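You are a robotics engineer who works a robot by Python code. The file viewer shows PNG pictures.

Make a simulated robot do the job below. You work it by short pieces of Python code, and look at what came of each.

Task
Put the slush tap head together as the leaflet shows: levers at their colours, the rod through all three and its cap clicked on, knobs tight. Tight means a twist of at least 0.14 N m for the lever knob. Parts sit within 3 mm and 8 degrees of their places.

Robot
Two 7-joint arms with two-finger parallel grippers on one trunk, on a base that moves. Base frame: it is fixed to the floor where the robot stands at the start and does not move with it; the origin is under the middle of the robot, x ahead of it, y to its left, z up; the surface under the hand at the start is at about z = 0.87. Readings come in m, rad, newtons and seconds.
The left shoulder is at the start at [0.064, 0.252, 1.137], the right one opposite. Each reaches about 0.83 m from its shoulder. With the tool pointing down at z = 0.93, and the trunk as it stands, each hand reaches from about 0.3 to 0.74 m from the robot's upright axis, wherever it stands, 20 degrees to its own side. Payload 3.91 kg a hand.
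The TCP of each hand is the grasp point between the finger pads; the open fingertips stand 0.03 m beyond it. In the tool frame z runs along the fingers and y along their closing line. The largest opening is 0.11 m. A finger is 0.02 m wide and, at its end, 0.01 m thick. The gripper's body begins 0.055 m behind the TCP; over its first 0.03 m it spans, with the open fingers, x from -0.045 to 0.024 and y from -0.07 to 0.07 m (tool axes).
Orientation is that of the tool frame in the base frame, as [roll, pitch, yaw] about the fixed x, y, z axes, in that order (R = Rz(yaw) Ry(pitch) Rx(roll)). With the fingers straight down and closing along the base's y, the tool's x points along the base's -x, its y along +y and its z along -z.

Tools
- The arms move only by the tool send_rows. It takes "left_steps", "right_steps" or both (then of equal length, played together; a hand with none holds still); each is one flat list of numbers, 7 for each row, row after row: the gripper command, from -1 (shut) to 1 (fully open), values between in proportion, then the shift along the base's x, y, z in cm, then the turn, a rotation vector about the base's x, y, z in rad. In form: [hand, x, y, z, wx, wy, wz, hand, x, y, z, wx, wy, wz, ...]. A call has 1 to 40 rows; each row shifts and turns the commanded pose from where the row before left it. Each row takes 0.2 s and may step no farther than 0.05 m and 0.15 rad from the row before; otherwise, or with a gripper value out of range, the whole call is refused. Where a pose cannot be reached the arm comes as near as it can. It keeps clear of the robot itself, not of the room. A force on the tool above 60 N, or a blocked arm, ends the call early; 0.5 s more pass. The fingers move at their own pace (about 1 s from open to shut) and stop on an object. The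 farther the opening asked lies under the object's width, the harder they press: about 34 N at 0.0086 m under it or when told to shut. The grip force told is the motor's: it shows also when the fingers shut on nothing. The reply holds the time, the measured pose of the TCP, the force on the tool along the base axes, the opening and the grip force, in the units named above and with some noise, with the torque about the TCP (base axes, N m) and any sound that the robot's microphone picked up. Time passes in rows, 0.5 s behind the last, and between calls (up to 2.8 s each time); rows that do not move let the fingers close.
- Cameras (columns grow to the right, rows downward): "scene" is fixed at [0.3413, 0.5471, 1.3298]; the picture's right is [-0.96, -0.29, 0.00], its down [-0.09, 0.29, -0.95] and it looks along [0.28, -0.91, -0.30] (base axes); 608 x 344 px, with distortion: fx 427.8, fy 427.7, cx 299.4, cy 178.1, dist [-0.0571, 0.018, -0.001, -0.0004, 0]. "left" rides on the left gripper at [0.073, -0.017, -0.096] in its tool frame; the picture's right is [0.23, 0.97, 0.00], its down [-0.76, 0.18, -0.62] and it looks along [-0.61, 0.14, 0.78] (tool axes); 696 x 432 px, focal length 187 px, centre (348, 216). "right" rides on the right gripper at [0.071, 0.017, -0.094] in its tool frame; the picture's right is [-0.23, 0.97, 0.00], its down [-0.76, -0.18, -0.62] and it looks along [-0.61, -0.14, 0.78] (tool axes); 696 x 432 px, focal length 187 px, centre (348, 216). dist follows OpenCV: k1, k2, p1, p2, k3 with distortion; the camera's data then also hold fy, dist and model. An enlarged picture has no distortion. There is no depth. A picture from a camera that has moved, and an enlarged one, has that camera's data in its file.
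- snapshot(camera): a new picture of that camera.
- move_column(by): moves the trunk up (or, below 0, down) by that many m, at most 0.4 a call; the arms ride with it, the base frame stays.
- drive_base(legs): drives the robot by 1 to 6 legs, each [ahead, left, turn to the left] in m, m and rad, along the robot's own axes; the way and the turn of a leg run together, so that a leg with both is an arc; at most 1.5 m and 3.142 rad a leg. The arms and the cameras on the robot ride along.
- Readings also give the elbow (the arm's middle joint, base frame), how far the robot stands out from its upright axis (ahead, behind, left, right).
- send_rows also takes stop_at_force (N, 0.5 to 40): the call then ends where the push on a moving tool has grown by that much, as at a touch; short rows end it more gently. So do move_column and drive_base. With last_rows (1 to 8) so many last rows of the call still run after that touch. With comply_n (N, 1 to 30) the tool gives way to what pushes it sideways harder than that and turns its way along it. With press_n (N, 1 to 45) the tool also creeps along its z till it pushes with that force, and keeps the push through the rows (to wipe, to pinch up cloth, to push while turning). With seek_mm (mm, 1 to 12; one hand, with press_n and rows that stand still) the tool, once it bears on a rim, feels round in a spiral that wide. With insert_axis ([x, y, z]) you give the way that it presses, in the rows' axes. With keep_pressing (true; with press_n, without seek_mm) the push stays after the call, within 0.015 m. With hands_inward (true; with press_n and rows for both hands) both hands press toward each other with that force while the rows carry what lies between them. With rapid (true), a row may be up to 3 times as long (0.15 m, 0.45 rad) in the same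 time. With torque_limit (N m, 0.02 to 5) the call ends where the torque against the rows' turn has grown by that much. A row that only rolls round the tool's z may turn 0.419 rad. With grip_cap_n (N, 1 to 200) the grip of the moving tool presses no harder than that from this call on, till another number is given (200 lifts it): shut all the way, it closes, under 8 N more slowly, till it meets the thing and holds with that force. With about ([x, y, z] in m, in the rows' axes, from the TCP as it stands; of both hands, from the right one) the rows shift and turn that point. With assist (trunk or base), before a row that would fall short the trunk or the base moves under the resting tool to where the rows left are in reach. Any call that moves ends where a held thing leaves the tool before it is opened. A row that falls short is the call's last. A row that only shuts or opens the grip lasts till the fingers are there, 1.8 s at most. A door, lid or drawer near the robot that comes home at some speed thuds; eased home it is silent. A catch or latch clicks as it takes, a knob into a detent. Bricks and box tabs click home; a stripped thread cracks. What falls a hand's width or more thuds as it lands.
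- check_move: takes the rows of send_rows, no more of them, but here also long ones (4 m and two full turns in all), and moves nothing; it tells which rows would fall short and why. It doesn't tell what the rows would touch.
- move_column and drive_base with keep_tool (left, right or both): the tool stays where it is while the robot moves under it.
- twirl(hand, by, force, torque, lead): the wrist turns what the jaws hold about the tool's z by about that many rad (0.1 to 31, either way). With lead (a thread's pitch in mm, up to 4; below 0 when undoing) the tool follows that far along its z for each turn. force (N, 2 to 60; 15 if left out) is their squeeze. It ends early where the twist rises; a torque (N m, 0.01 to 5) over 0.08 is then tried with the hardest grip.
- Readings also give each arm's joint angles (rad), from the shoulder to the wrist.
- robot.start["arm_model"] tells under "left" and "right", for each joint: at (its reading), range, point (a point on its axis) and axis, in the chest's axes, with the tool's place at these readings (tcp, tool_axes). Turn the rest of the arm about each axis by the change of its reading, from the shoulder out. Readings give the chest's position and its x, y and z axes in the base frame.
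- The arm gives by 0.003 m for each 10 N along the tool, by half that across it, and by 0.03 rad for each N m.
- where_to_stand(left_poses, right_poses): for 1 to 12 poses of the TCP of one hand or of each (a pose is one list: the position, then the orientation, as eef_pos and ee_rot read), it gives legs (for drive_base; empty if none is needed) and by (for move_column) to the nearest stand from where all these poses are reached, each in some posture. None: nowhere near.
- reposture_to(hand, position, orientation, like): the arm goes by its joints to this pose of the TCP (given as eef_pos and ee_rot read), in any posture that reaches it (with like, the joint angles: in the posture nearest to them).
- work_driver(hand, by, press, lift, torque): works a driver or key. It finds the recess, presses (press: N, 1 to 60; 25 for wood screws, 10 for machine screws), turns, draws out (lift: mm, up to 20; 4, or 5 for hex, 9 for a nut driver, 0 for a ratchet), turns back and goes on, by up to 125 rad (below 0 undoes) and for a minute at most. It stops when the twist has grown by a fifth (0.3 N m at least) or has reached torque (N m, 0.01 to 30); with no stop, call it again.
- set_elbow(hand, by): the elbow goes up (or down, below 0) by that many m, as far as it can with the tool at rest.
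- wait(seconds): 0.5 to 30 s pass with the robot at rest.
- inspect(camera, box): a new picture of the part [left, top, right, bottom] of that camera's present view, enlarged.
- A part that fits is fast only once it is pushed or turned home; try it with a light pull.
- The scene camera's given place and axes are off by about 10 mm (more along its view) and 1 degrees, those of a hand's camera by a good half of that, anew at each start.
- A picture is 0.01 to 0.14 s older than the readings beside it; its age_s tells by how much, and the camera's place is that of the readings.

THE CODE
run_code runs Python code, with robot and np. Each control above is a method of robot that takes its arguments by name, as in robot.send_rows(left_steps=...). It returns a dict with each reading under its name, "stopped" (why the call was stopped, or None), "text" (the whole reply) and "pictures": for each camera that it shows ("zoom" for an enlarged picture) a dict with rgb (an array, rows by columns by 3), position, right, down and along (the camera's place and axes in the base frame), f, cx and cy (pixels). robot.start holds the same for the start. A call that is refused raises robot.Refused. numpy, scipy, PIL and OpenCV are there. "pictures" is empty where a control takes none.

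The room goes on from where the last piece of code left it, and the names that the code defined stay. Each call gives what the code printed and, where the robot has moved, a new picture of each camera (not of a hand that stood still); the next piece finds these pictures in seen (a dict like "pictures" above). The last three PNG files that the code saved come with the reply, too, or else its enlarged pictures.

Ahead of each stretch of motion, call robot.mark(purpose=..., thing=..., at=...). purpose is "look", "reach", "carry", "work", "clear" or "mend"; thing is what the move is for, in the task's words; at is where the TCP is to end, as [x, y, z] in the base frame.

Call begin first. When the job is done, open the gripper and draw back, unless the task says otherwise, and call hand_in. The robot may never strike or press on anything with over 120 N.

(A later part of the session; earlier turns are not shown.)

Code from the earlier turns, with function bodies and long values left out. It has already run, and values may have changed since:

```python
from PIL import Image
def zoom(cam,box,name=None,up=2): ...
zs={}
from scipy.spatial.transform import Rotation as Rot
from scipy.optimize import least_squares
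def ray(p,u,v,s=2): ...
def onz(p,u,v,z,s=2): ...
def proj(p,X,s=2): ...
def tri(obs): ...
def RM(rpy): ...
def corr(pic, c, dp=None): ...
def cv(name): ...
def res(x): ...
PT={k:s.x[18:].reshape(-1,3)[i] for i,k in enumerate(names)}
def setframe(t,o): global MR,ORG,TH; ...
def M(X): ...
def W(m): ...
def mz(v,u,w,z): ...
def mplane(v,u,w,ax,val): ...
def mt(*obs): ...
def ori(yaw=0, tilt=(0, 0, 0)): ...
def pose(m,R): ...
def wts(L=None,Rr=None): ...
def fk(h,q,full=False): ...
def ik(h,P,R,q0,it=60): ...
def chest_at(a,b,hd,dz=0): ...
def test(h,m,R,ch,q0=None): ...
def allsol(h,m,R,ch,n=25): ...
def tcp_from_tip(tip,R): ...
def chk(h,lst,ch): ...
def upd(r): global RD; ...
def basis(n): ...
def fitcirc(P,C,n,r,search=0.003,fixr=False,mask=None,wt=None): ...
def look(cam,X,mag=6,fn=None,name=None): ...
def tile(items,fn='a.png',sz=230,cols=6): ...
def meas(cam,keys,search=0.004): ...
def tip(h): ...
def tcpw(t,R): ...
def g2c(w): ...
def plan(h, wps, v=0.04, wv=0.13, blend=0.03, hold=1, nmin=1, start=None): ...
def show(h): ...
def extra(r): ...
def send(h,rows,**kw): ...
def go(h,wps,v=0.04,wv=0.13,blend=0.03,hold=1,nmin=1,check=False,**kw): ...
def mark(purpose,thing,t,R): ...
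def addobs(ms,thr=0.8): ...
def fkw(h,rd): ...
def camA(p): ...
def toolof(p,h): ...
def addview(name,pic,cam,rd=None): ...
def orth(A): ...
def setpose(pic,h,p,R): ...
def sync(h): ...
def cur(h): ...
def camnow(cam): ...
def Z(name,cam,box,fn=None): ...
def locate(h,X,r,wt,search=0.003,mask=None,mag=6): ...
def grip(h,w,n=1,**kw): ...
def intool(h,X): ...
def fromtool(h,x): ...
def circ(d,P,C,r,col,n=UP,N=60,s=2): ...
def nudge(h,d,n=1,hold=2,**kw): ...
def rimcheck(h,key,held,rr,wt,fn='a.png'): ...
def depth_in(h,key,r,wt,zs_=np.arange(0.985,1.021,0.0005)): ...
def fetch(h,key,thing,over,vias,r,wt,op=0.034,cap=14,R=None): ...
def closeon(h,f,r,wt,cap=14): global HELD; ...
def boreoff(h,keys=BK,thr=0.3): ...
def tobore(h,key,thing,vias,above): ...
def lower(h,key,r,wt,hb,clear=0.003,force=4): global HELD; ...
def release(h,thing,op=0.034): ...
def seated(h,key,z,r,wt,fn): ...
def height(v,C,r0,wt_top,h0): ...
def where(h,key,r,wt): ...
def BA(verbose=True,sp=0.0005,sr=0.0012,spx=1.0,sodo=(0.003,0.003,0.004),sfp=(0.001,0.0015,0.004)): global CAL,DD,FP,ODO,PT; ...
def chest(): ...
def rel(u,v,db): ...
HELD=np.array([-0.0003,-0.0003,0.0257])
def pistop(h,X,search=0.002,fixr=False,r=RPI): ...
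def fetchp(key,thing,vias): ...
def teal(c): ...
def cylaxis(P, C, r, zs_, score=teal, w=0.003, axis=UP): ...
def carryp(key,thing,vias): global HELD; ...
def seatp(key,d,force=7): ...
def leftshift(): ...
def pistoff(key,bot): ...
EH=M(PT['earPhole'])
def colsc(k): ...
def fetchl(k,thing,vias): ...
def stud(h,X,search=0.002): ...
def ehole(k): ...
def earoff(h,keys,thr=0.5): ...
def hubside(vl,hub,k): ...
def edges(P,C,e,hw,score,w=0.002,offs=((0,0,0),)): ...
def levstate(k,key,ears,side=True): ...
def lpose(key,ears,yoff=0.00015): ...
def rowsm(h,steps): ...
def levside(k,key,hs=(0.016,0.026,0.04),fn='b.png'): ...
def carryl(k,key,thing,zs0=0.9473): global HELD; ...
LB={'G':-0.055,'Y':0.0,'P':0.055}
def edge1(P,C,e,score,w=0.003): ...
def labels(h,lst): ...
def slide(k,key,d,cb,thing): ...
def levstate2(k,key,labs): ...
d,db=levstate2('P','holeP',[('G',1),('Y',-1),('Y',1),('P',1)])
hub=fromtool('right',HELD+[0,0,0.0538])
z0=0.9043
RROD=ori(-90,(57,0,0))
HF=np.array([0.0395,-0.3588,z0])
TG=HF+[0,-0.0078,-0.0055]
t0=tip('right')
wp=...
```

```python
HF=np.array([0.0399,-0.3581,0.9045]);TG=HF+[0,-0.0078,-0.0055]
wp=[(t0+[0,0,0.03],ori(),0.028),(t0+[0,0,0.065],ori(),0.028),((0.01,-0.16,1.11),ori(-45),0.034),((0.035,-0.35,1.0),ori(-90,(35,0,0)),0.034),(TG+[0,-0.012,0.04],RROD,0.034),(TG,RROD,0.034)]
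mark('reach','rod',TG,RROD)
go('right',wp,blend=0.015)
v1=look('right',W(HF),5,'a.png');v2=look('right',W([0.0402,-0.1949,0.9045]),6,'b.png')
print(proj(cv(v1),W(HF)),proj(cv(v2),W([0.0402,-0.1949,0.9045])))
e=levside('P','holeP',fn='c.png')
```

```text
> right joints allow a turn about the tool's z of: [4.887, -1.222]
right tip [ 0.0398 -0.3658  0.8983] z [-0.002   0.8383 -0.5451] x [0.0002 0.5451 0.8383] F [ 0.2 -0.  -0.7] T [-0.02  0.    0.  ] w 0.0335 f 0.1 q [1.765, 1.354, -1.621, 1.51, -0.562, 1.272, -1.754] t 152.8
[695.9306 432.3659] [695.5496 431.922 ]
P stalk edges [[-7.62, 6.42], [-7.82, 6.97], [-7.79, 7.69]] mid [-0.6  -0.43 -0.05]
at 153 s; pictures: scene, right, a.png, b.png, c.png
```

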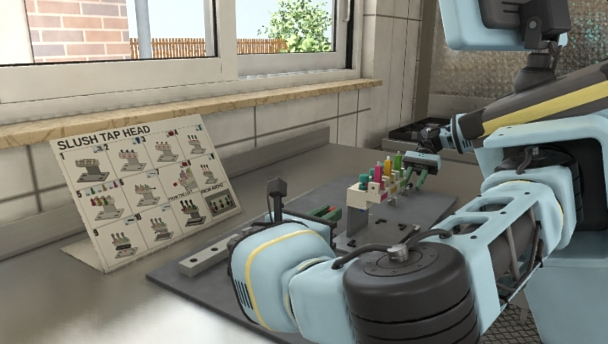

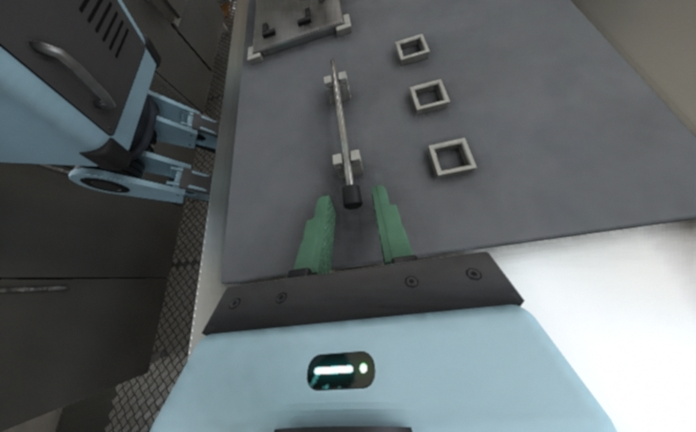

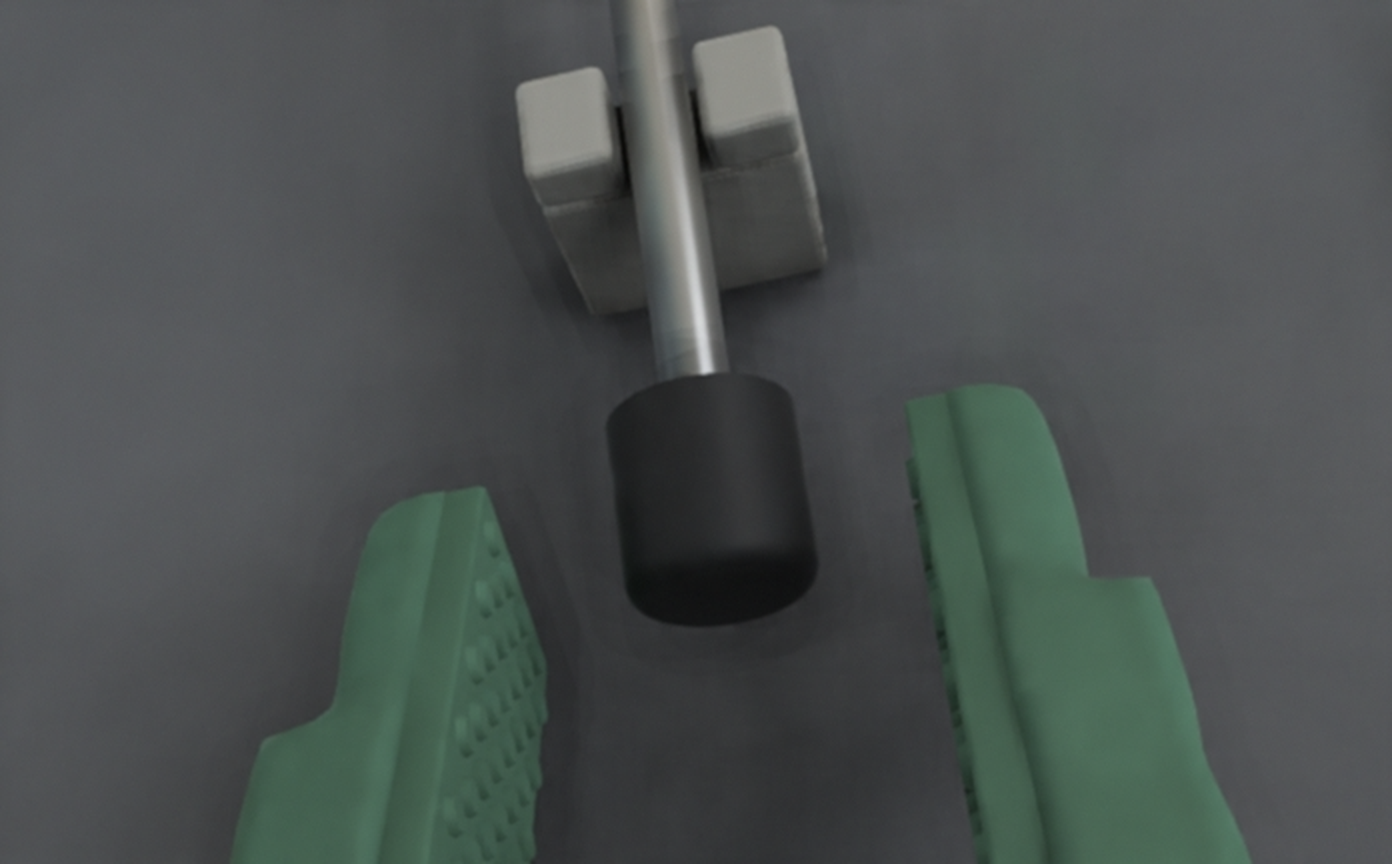

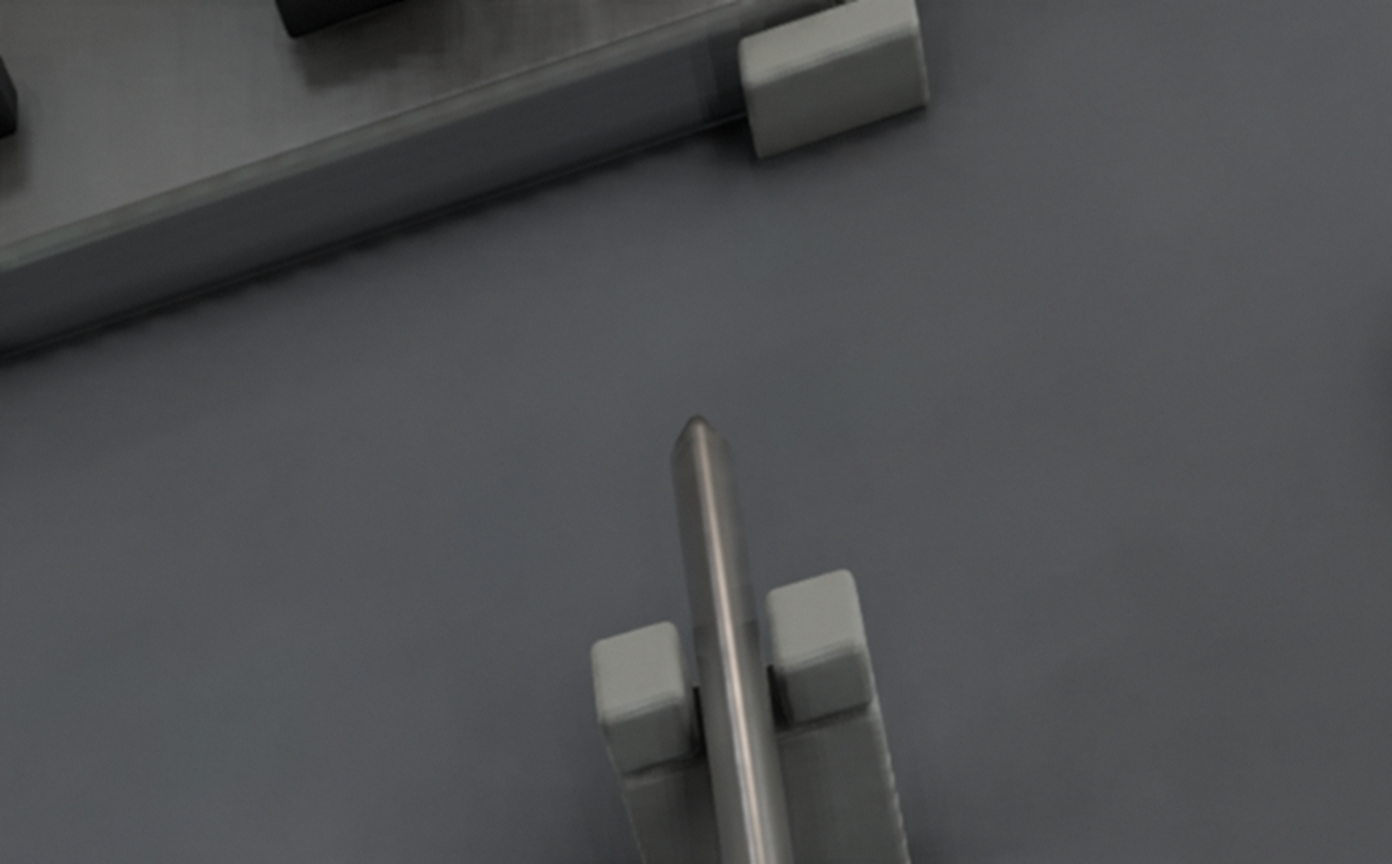

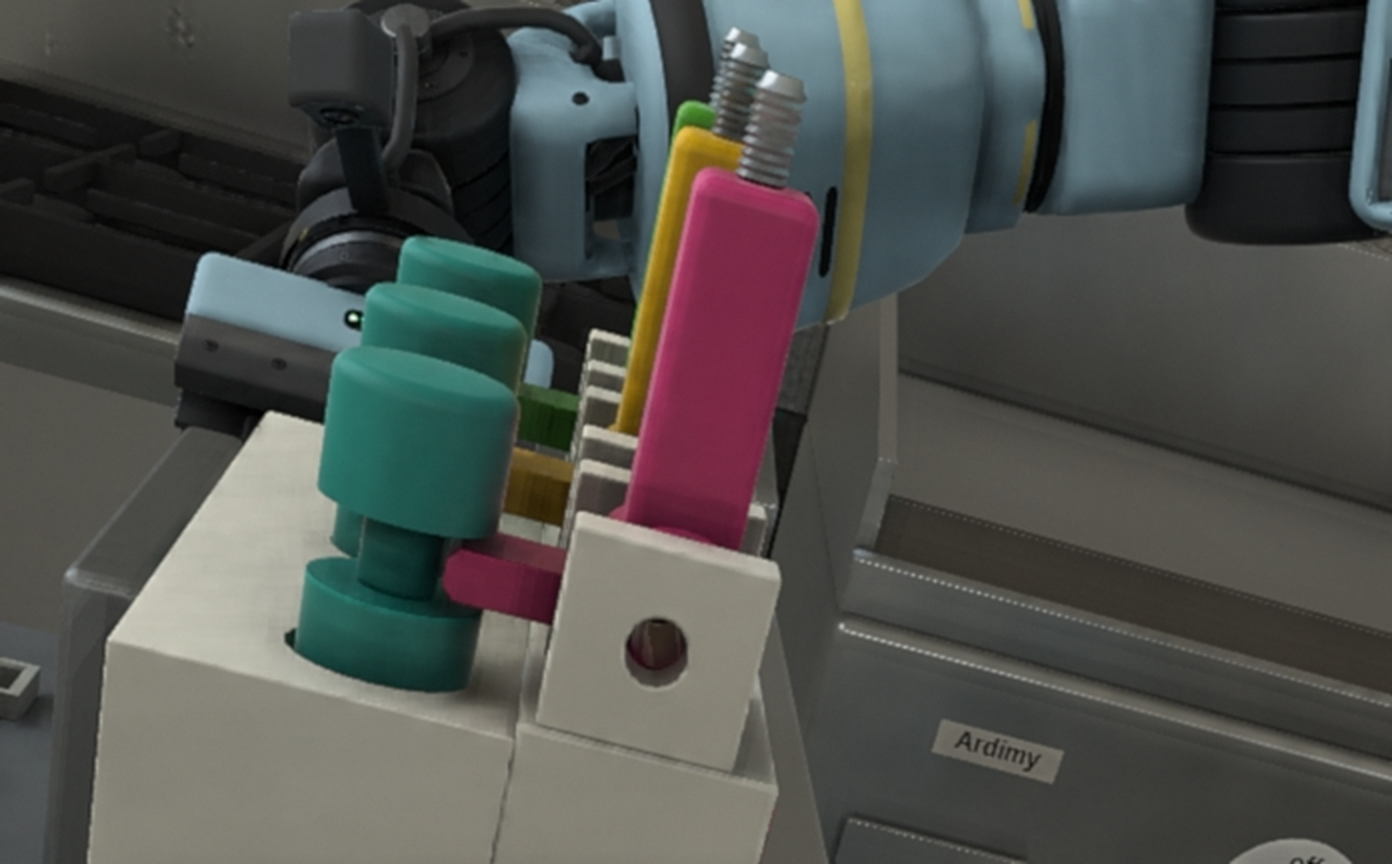

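```python
grip('right',0.0,1,grip_cap_n=200)
v1=look('right',W(HF),5,'a.png');v2=look('right',W([0.0402,-0.1949,0.9045]),6,'b.png')
```

```text
> left_mean force: [0.14, -0.08, -0.14]
  > right_mean force: [-0.37, -0.14, -0.19]
  > right joints allow a turn about the tool's z of: [4.887, -1.222]
right tip [ 0.0399 -0.3657  0.8982] z [-0.0015  0.8382 -0.5454] x [0.0006 0.5454 0.8382] F [-0.2 -1.2  0.8] T [0.05 0.02 0.02] w 0.0145 f 33.8 q [1.763, 1.354, -1.62, 1.51, -0.562, 1.272, -1.754] t 153.6
at 154 s; pictures: scene, right, a.png, b.png
```

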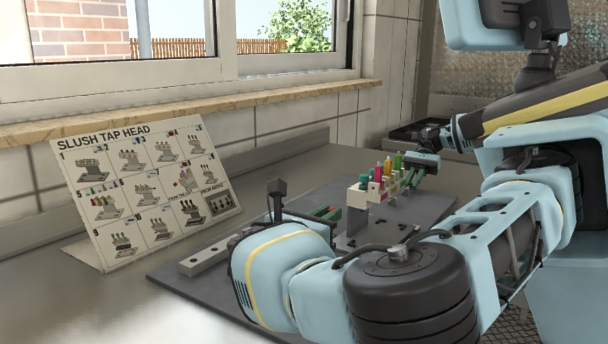

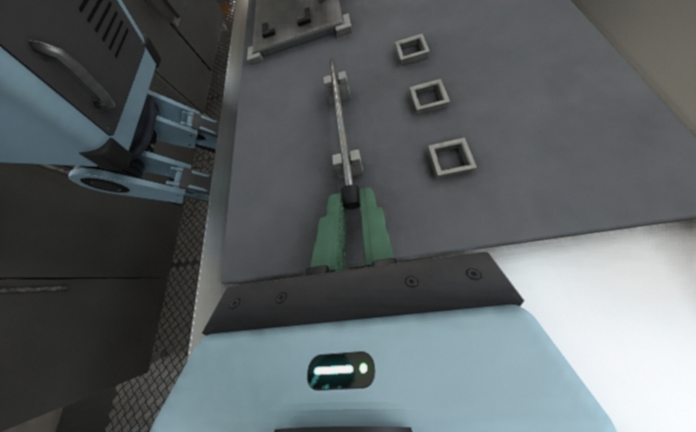

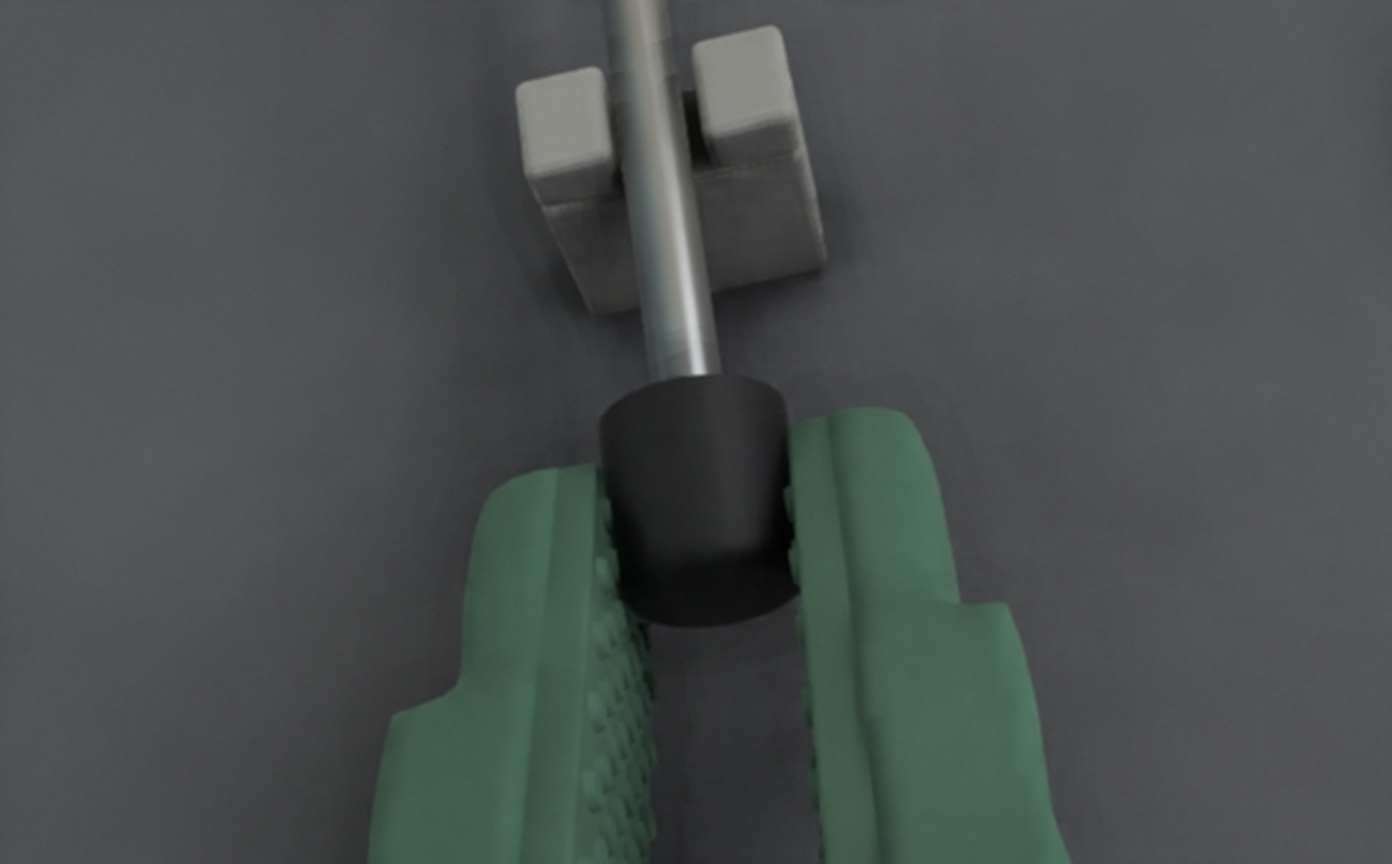

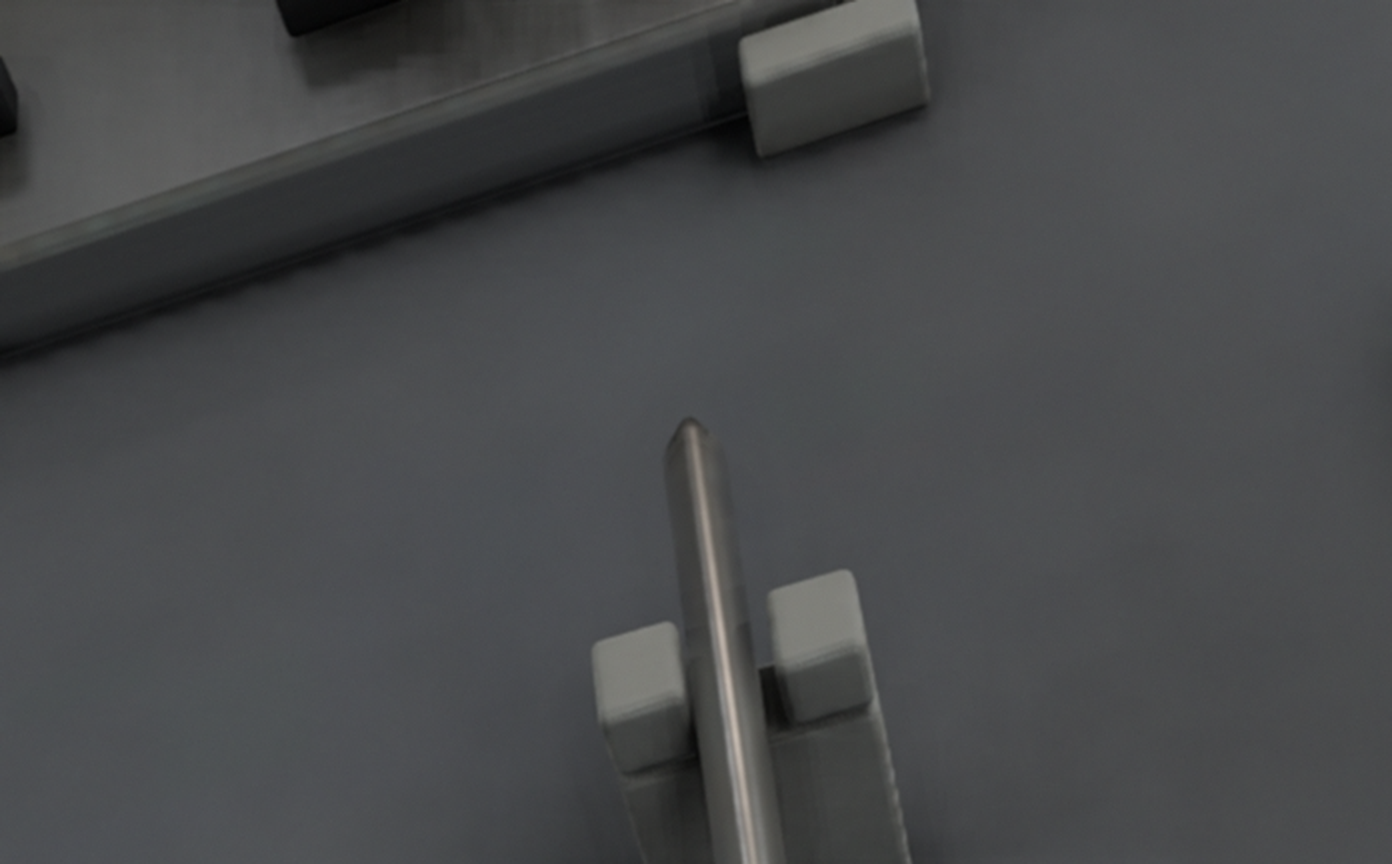

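```python
fhd=fitcirc(cv(v1),W(HF),MR[:,1],0.008,0.002,fixr=True,mask=lambda D:D[:,2]>0.55,wt=(1,1,1));print(M(fhd['C']),fhd['inl'],fhd['uv'])
LROD=0.1632
def res(x):
    Hh=W([x[0],x[2],x[3]]);Tt=W([x[1],x[2]+LROD,x[3]])
    return np.r_[proj(cv(v1),Hh)-fhd['uv'],proj(cv(v2),Tt)-[689,423],(x[2]-HF[1])/0.0005,(x[3]-HF[2])/0.0005]
s=least_squares(res,[0.04,0.04,HF[1],HF[2]],x_scale=1e-3);print(s.x,s.fun)
RH=intool('right',W([s.x[0],s.x[2],s.x[3]]));RT=intool('right',W([s.x[1],s.x[2]+LROD,s.x[3]]));print(RH,RT)
EO=M(ehole('e1o'));print(EO)
def rodgoal(tipm,R):
    return np.array(tipm)-(MR.T@R)@(RT-[0,0,0.03])
def alignR(R):
    d=R@(RT-RH);d/=np.linalg.norm(d);ax=np.cross(d,MR[:,1]);return Rot.from_rotvec(ax).as_matrix()@R
R1=alignR(cur('right')[1]);g1=rodgoal(EO+[0,-0.012,0],R1);t0=tip('right');print(g1)
mark('carry','rod to the outer ear',g1,R1)
go('right',[(t0+[0,0,0.025],None,None),(t0+[-0.02,0.02,0.085],R1,None),(g1+[0.0,-0.035,0.0],R1,None),(g1,R1,None)],v=0.03,blend=0.015)
v2=look('right',fromtool('right',RT),6,'b.png');print(proj(cv(v2),fromtool('right',RT)),proj(cv(v2),W(EO)))
v1=look('right',fromtool('right',RH),5,'a.png');v3=look('scene',fromtool('right',RT),6,'c.png')
```

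```text
[ 0.04   -0.3581  0.9062] 0.275 [693.1045 422.8508]
[ 0.0398  0.0398 -0.3575  0.905 ] [0.0283 0.1404 0.0333 0.1076 1.1764 1.0783]
[ 0.0102 -0.0001  0.0332] [ 0.0992 -0.      0.17  ]
[-0.0319 -0.0723  1.0345]
[-0.0319 -0.2557  1.0277]
  > right joints allow a turn about the tool's z of: [4.189, -1.745]
right tip [-0.0314 -0.2566  1.0284] z [-0.0028  0.8377 -0.5462] x [0.0001 0.5462 0.8377] F [-0.4 -0.2 -1. ] T [-0.05 -0.04 -0.01] w 0.0146 f 33.6 q [1.901, 1.531, -1.417, 2.1, -0.66, 1.119, -1.215] t 156.0
[696.2333 432.7076] [683.4963 348.8656]
at 156 s; pictures: scene, right, b.png, a.png, c.png
```

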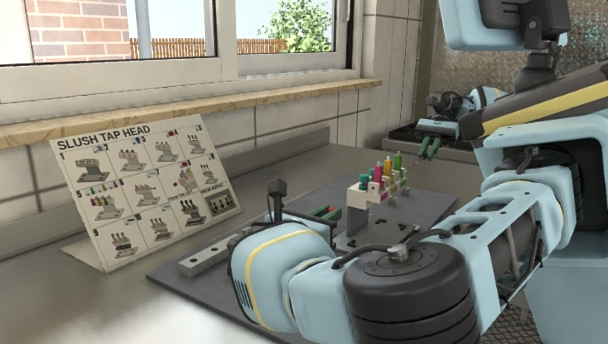

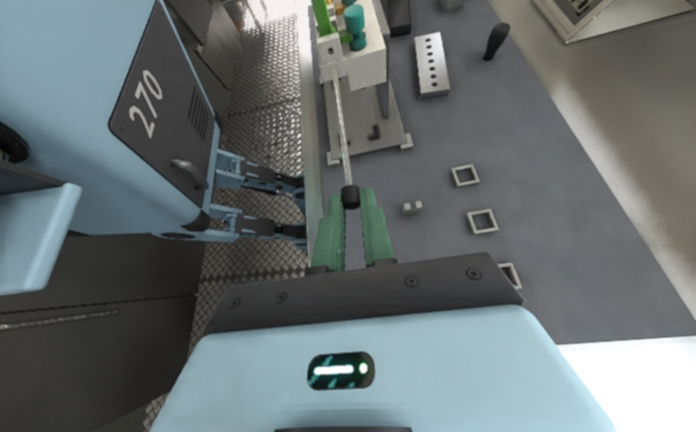

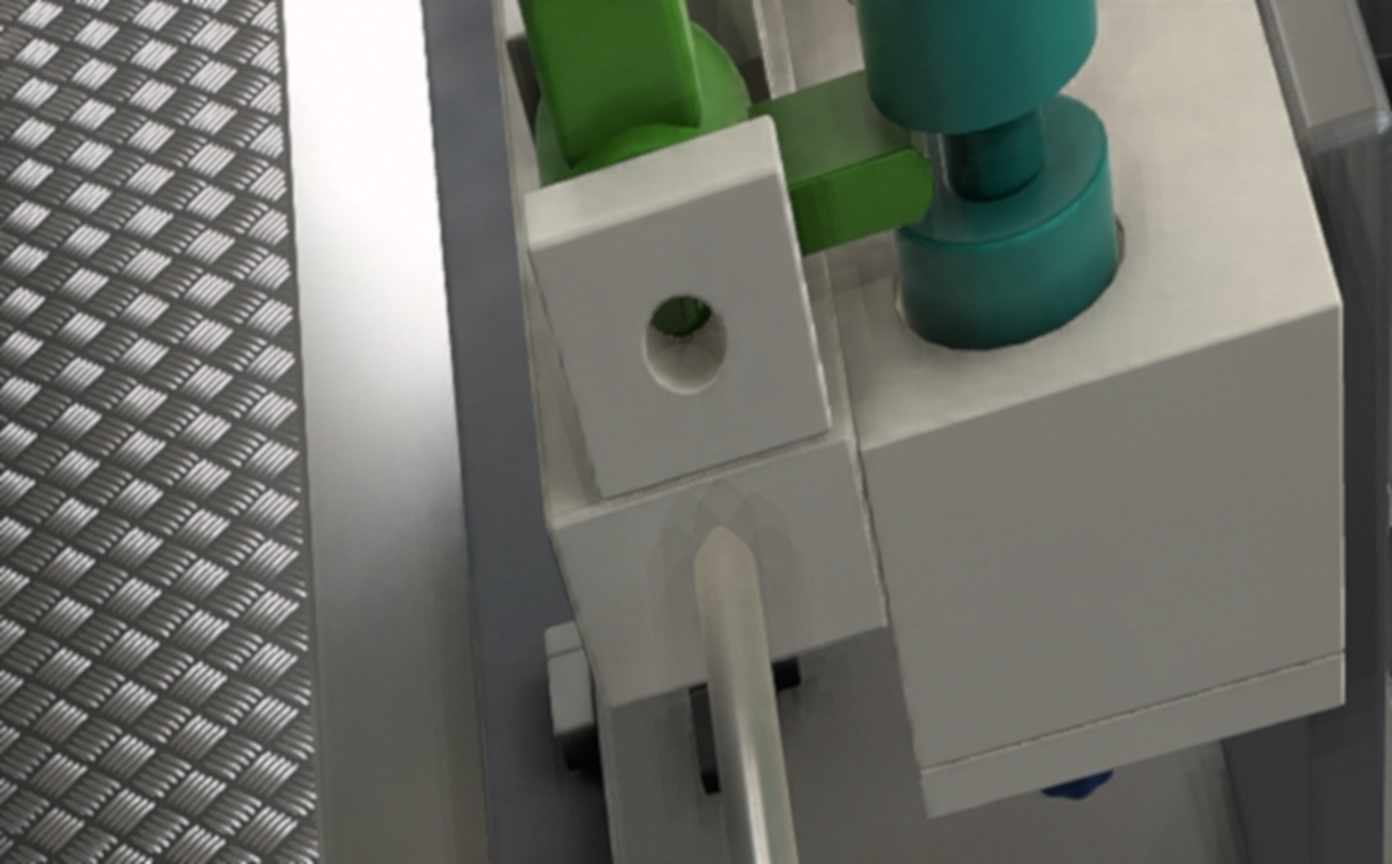

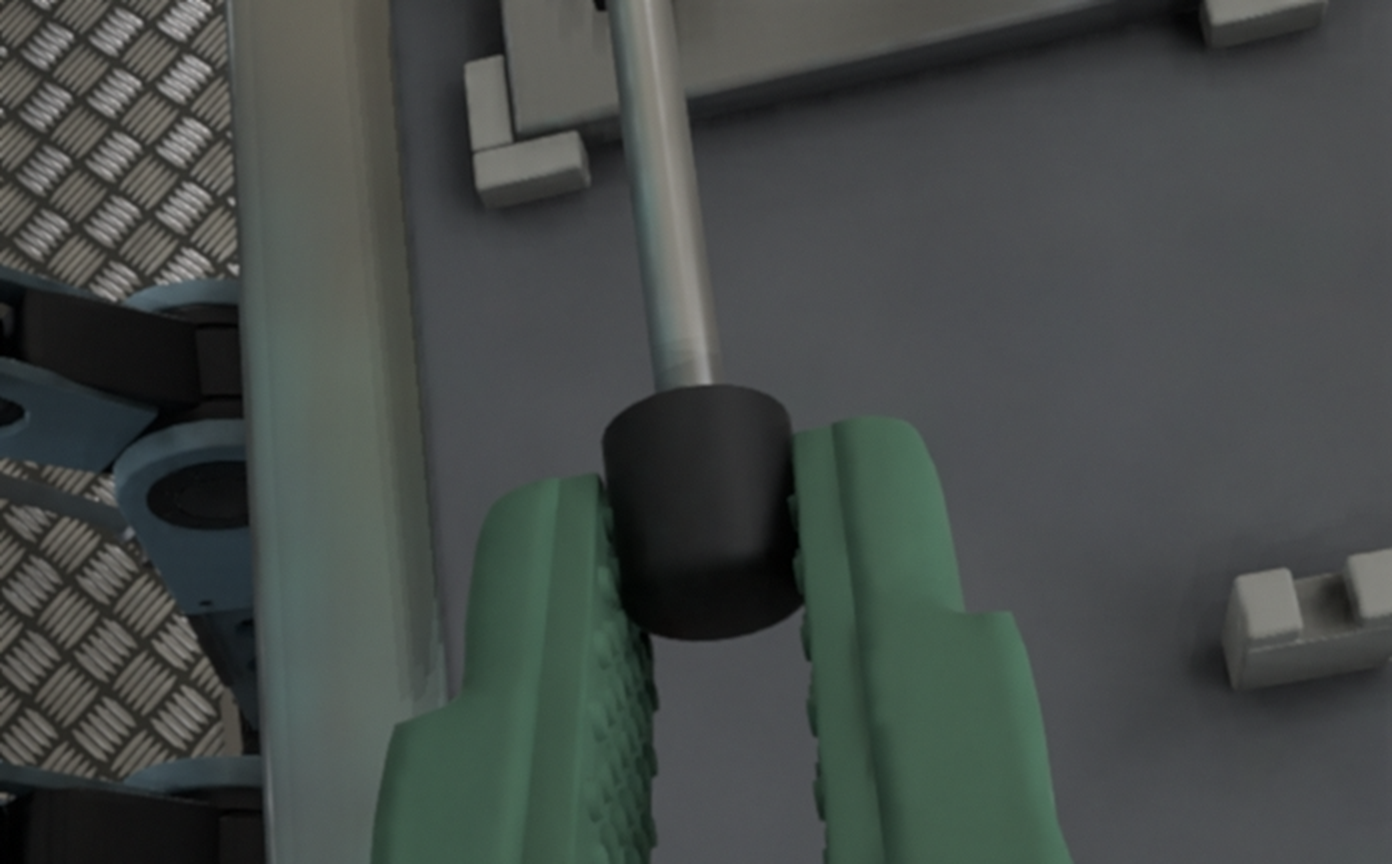

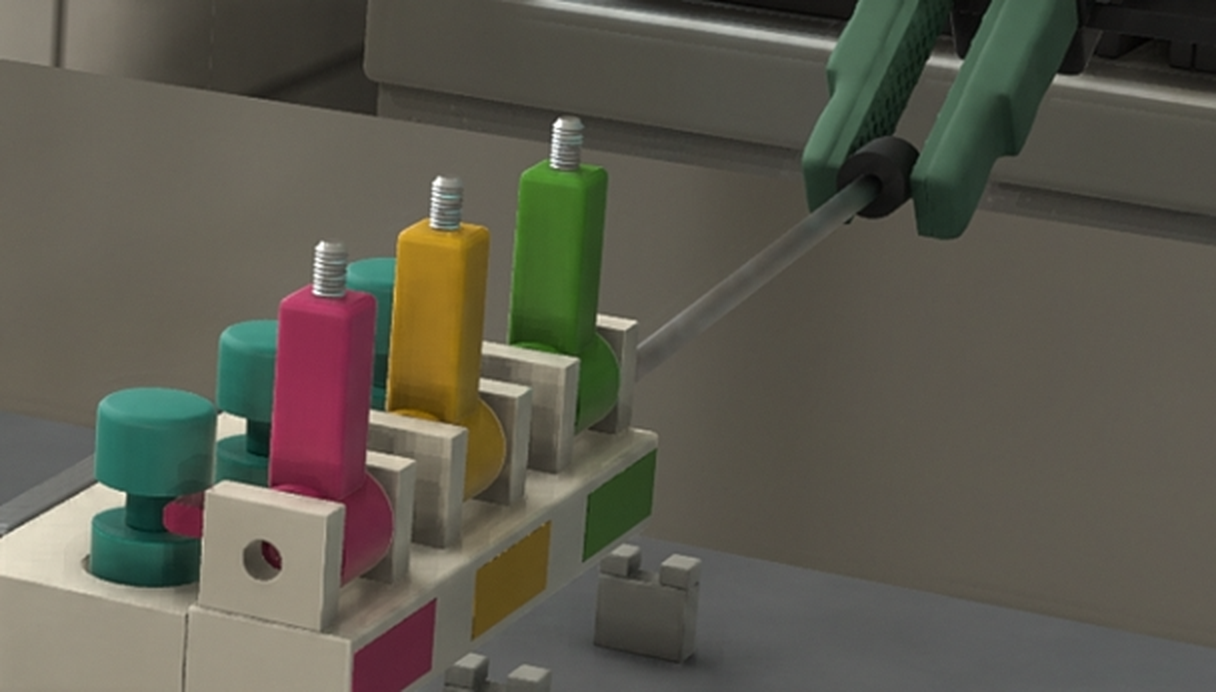

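```python
def rodfrom(v,u,w):
    o,d=ray(cv(v),u,w);c=fromtool('right',RH);m=o-c;bq=m@d;s_=-bq+np.sqrt(bq*bq-(m@m-LROD**2));return intool('right',o+d*s_)
RT0=RT.copy();RT=rodfrom(v2,721,535);print(RT,M(fromtool('right',RT))-EO,M(fromtool('right',RH)))
fe=fitcirc(cv(v2),W(EO),MR[:,1],0.0037,0.0015,fixr=True);print('hole seen',M(fe['C'])-EO,fe['inl'],fe['uv'])
EOs=M(fe['C'])
R1=alignR(cur('right')[1]);g1=rodgoal(EOs+[0,-0.005,0],R1);print(g1-tip('right'))
go('right',[(g1,R1,None)],v=0.004,wv=0.02,nmin=3)
v2=look('right',fromtool('right',RT),6,'b.png');print(proj(cv(v2),fromtool('right',RT)),proj(cv(v2),W(EO)))
v3=look('scene',fromtool('right',RT),6,'c.png')
```

```text
[ 0.0916 -0.0001  0.1746] [ 0.0001 -0.0131 -0.0084] [-0.0315 -0.2484  1.0352]
hole seen [ 0.0004 -0.      0.0004] 1.0 [686.0659 342.3747]
[-0.0001  0.0083 -0.0007]
  > right joints allow a turn about the tool's z of: [4.189, -1.745]
right tip [-0.0312 -0.2469  1.0287] z [ 0.0024  0.8668 -0.4986] x [0.0009 0.4986 0.8668] F [ 0.3 -0.9 -1.1] T [-0.02  0.01 -0.05] w 0.0146 f 34.0 q [1.876, 1.529, -1.426, 2.108, -0.609, 1.073, -1.26] t 157.3
[695.8 433. ] [686.2935 429.7961]
at 157 s; pictures: scene, right, left, b.png, c.png
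```

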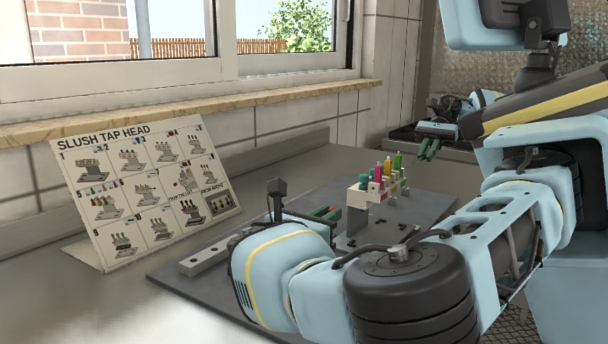

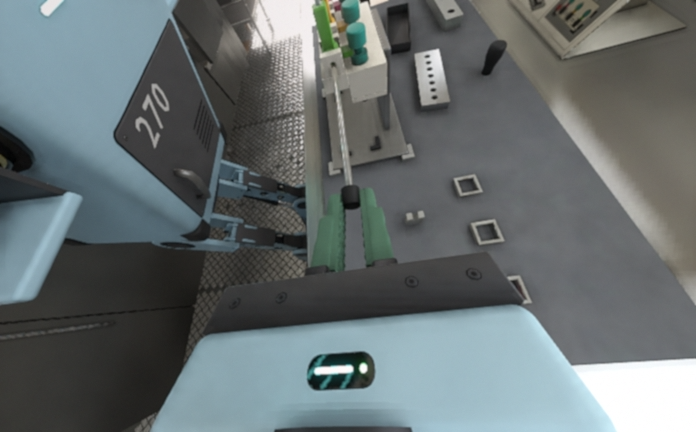

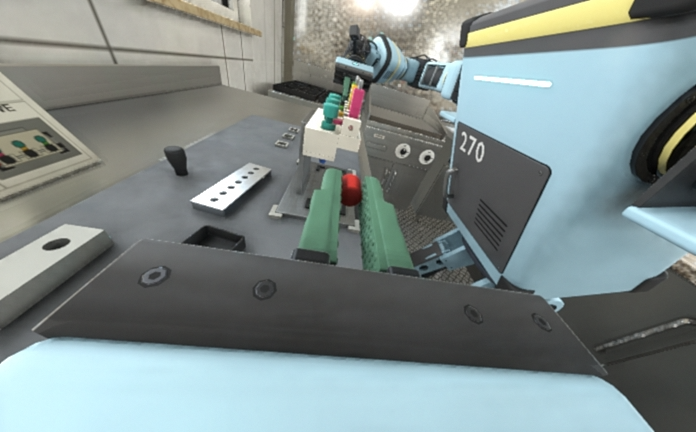

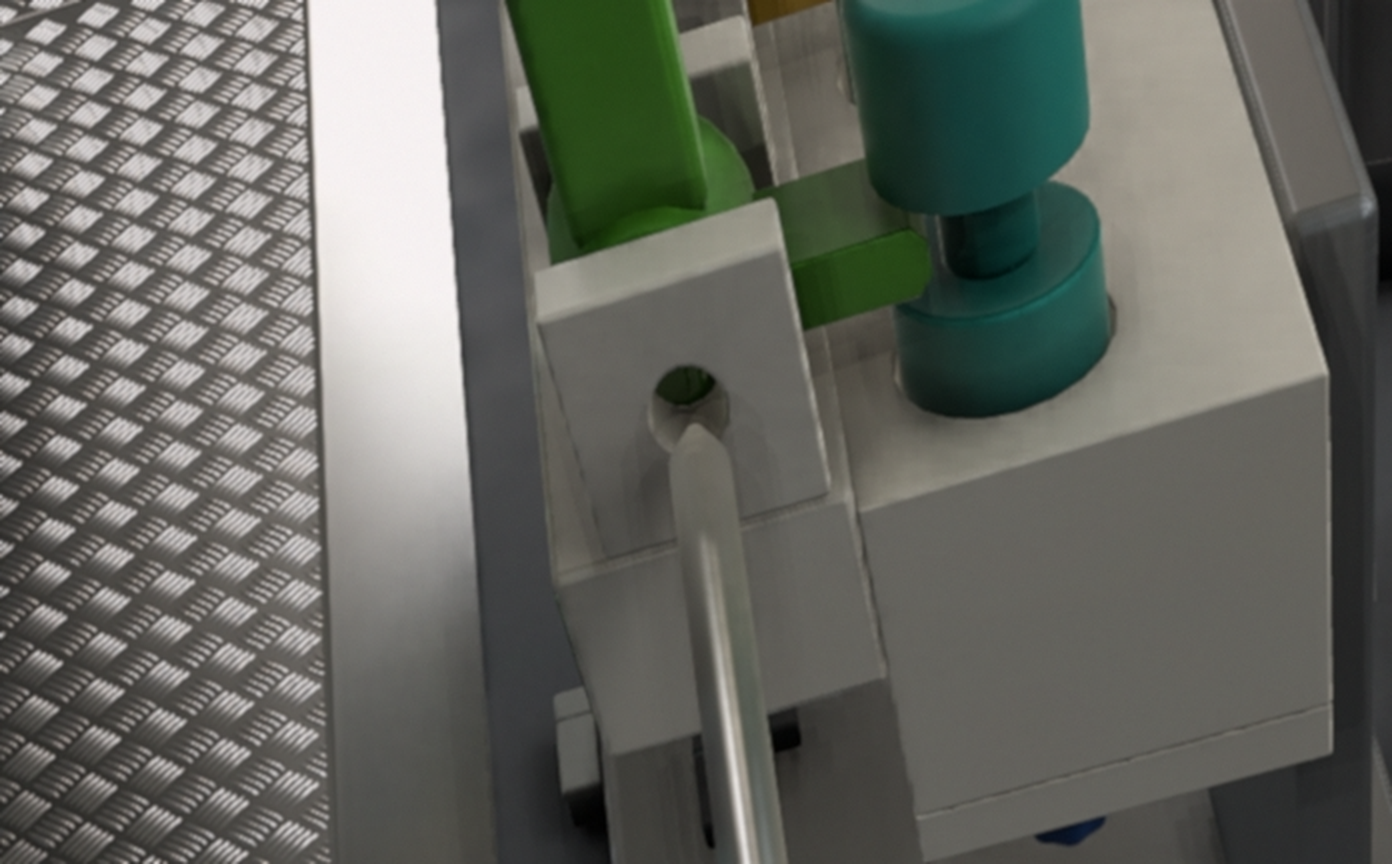

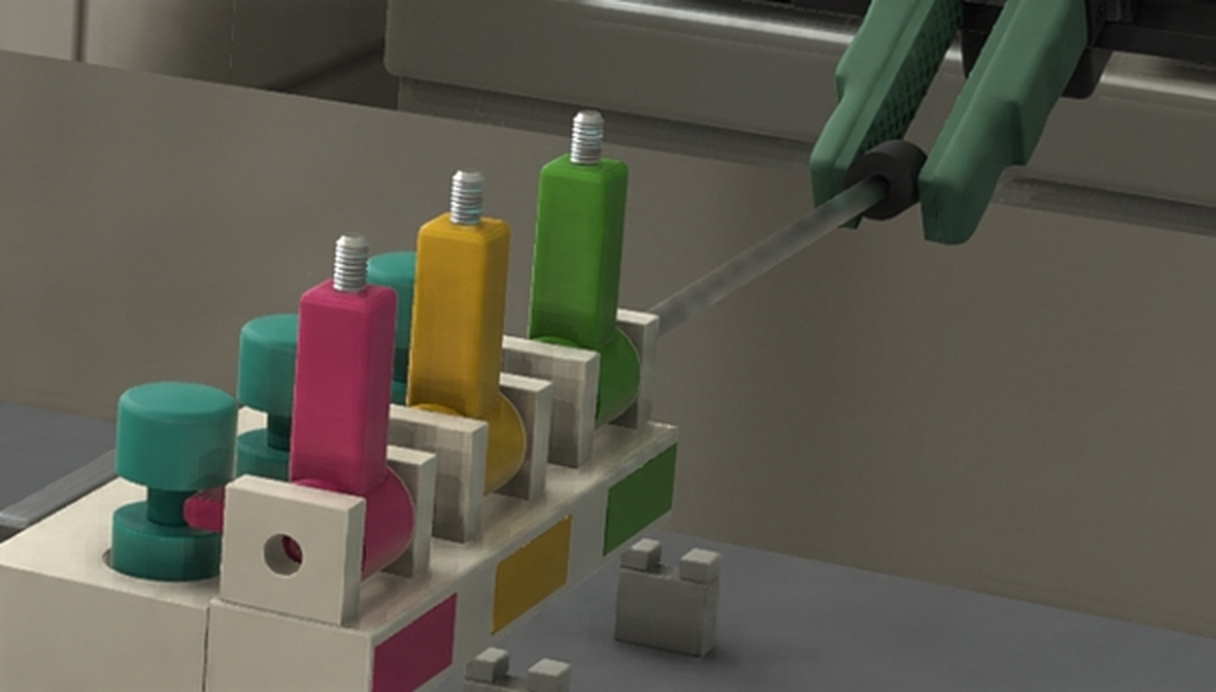

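```python
fe=fitcirc(cv(v2),W(EO),MR[:,1],0.0037,0.003,fixr=True,mask=lambda D:D[:,2]>-0.4);print('hole seen',M(fe['C'])-EO,fe['inl'],fe['uv'])
RT=rodfrom(v2,695,431);print('tip',M(fromtool('right',RT))-M(fe['C']),'head',M(fromtool('right',RH))-M(fe['C']))
f6=fitcirc(cv(v3),PT['earPhole'],MR[:,1],0.0037,0.002,fixr=True);print('scene hole',M(f6['C'])-EH)
for u,w in [(668,317),(760,261),(868,194)]:
    print(mplane(v3,u,w,0,M(fromtool('right',RH))[0]+(M(f6['C'])-EH)[0])-(M(f6['C'])-EH)-EO)
fh_=fitcirc(cv(v3),fromtool('right',RH),MR[:,1],0.008,0.003,fixr=True,wt=(1,1,1));print('scene head',M(fh_['C'])-(M(f6['C'])-EH)-EO,fh_['inl'])
```

```text
hole seen [0.0008 0.     0.0016] 0.55 [689.769  409.2488]
tip [ 0.0002 -0.0035 -0.    ] head [-0.0002 -0.1667 -0.0002]
scene hole [ 0.0001  0.     -0.0005]
[ 0.0007 -0.0403 -0.0009]
[ 0.0007 -0.0944 -0.0012]
[ 0.0007 -0.1636 -0.0012]
scene head [-0.0018 -0.1667  0.0003] 0.24166666666666667
at 157 s; pictures: none, as the robot has not moved
```

```python
t0=tip('right');mark('work','rod through the three levers',t0+[0,0.167,0],cur('right')[1])
st=[(0,2,0.1),(0,3,0.1),(0,3,0.1)]+[(0,5,0)]*30+[(0,4,0),(0,3,0),(0,2,0),(0,1.5,0),(0,0,0),(0,0,0)]
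r=send('right',rowsm('right',st),stop_at_force=8)
print('moved',np.round((tip('right')-t0)*1000,2))
v1=look('right',fromtool('right',RH),4,'a.png');vl=look('left',PT['earPhole'],6,'b.png');v3=look('scene',W([EH[0],0,EH[2]]),6,'c.png')
```

```text
> left_mean force: [0.38, -0.21, -0.02]
  > right_mean force: [0.25, -1.27, 0.14]
  > right joints allow a turn about the tool's z of: [4.712, -2.443]
right tip [-0.032  -0.0798  1.0284] z [ 0.0031  0.867  -0.4984] x [0.0002 0.4984 0.867 ] F [ 1.2 -1.4  0.3] T [ 0.02 -0.    0.  ] w 0.0146 f 34.0 q [1.934, 1.141, -1.487, 2.299, -1.009, 0.674, -0.698] t 165.2
moved [ -0.73 167.1   -0.3 ]
at 165 s; pictures: scene, right, left, a.png, b.png, c.png
```

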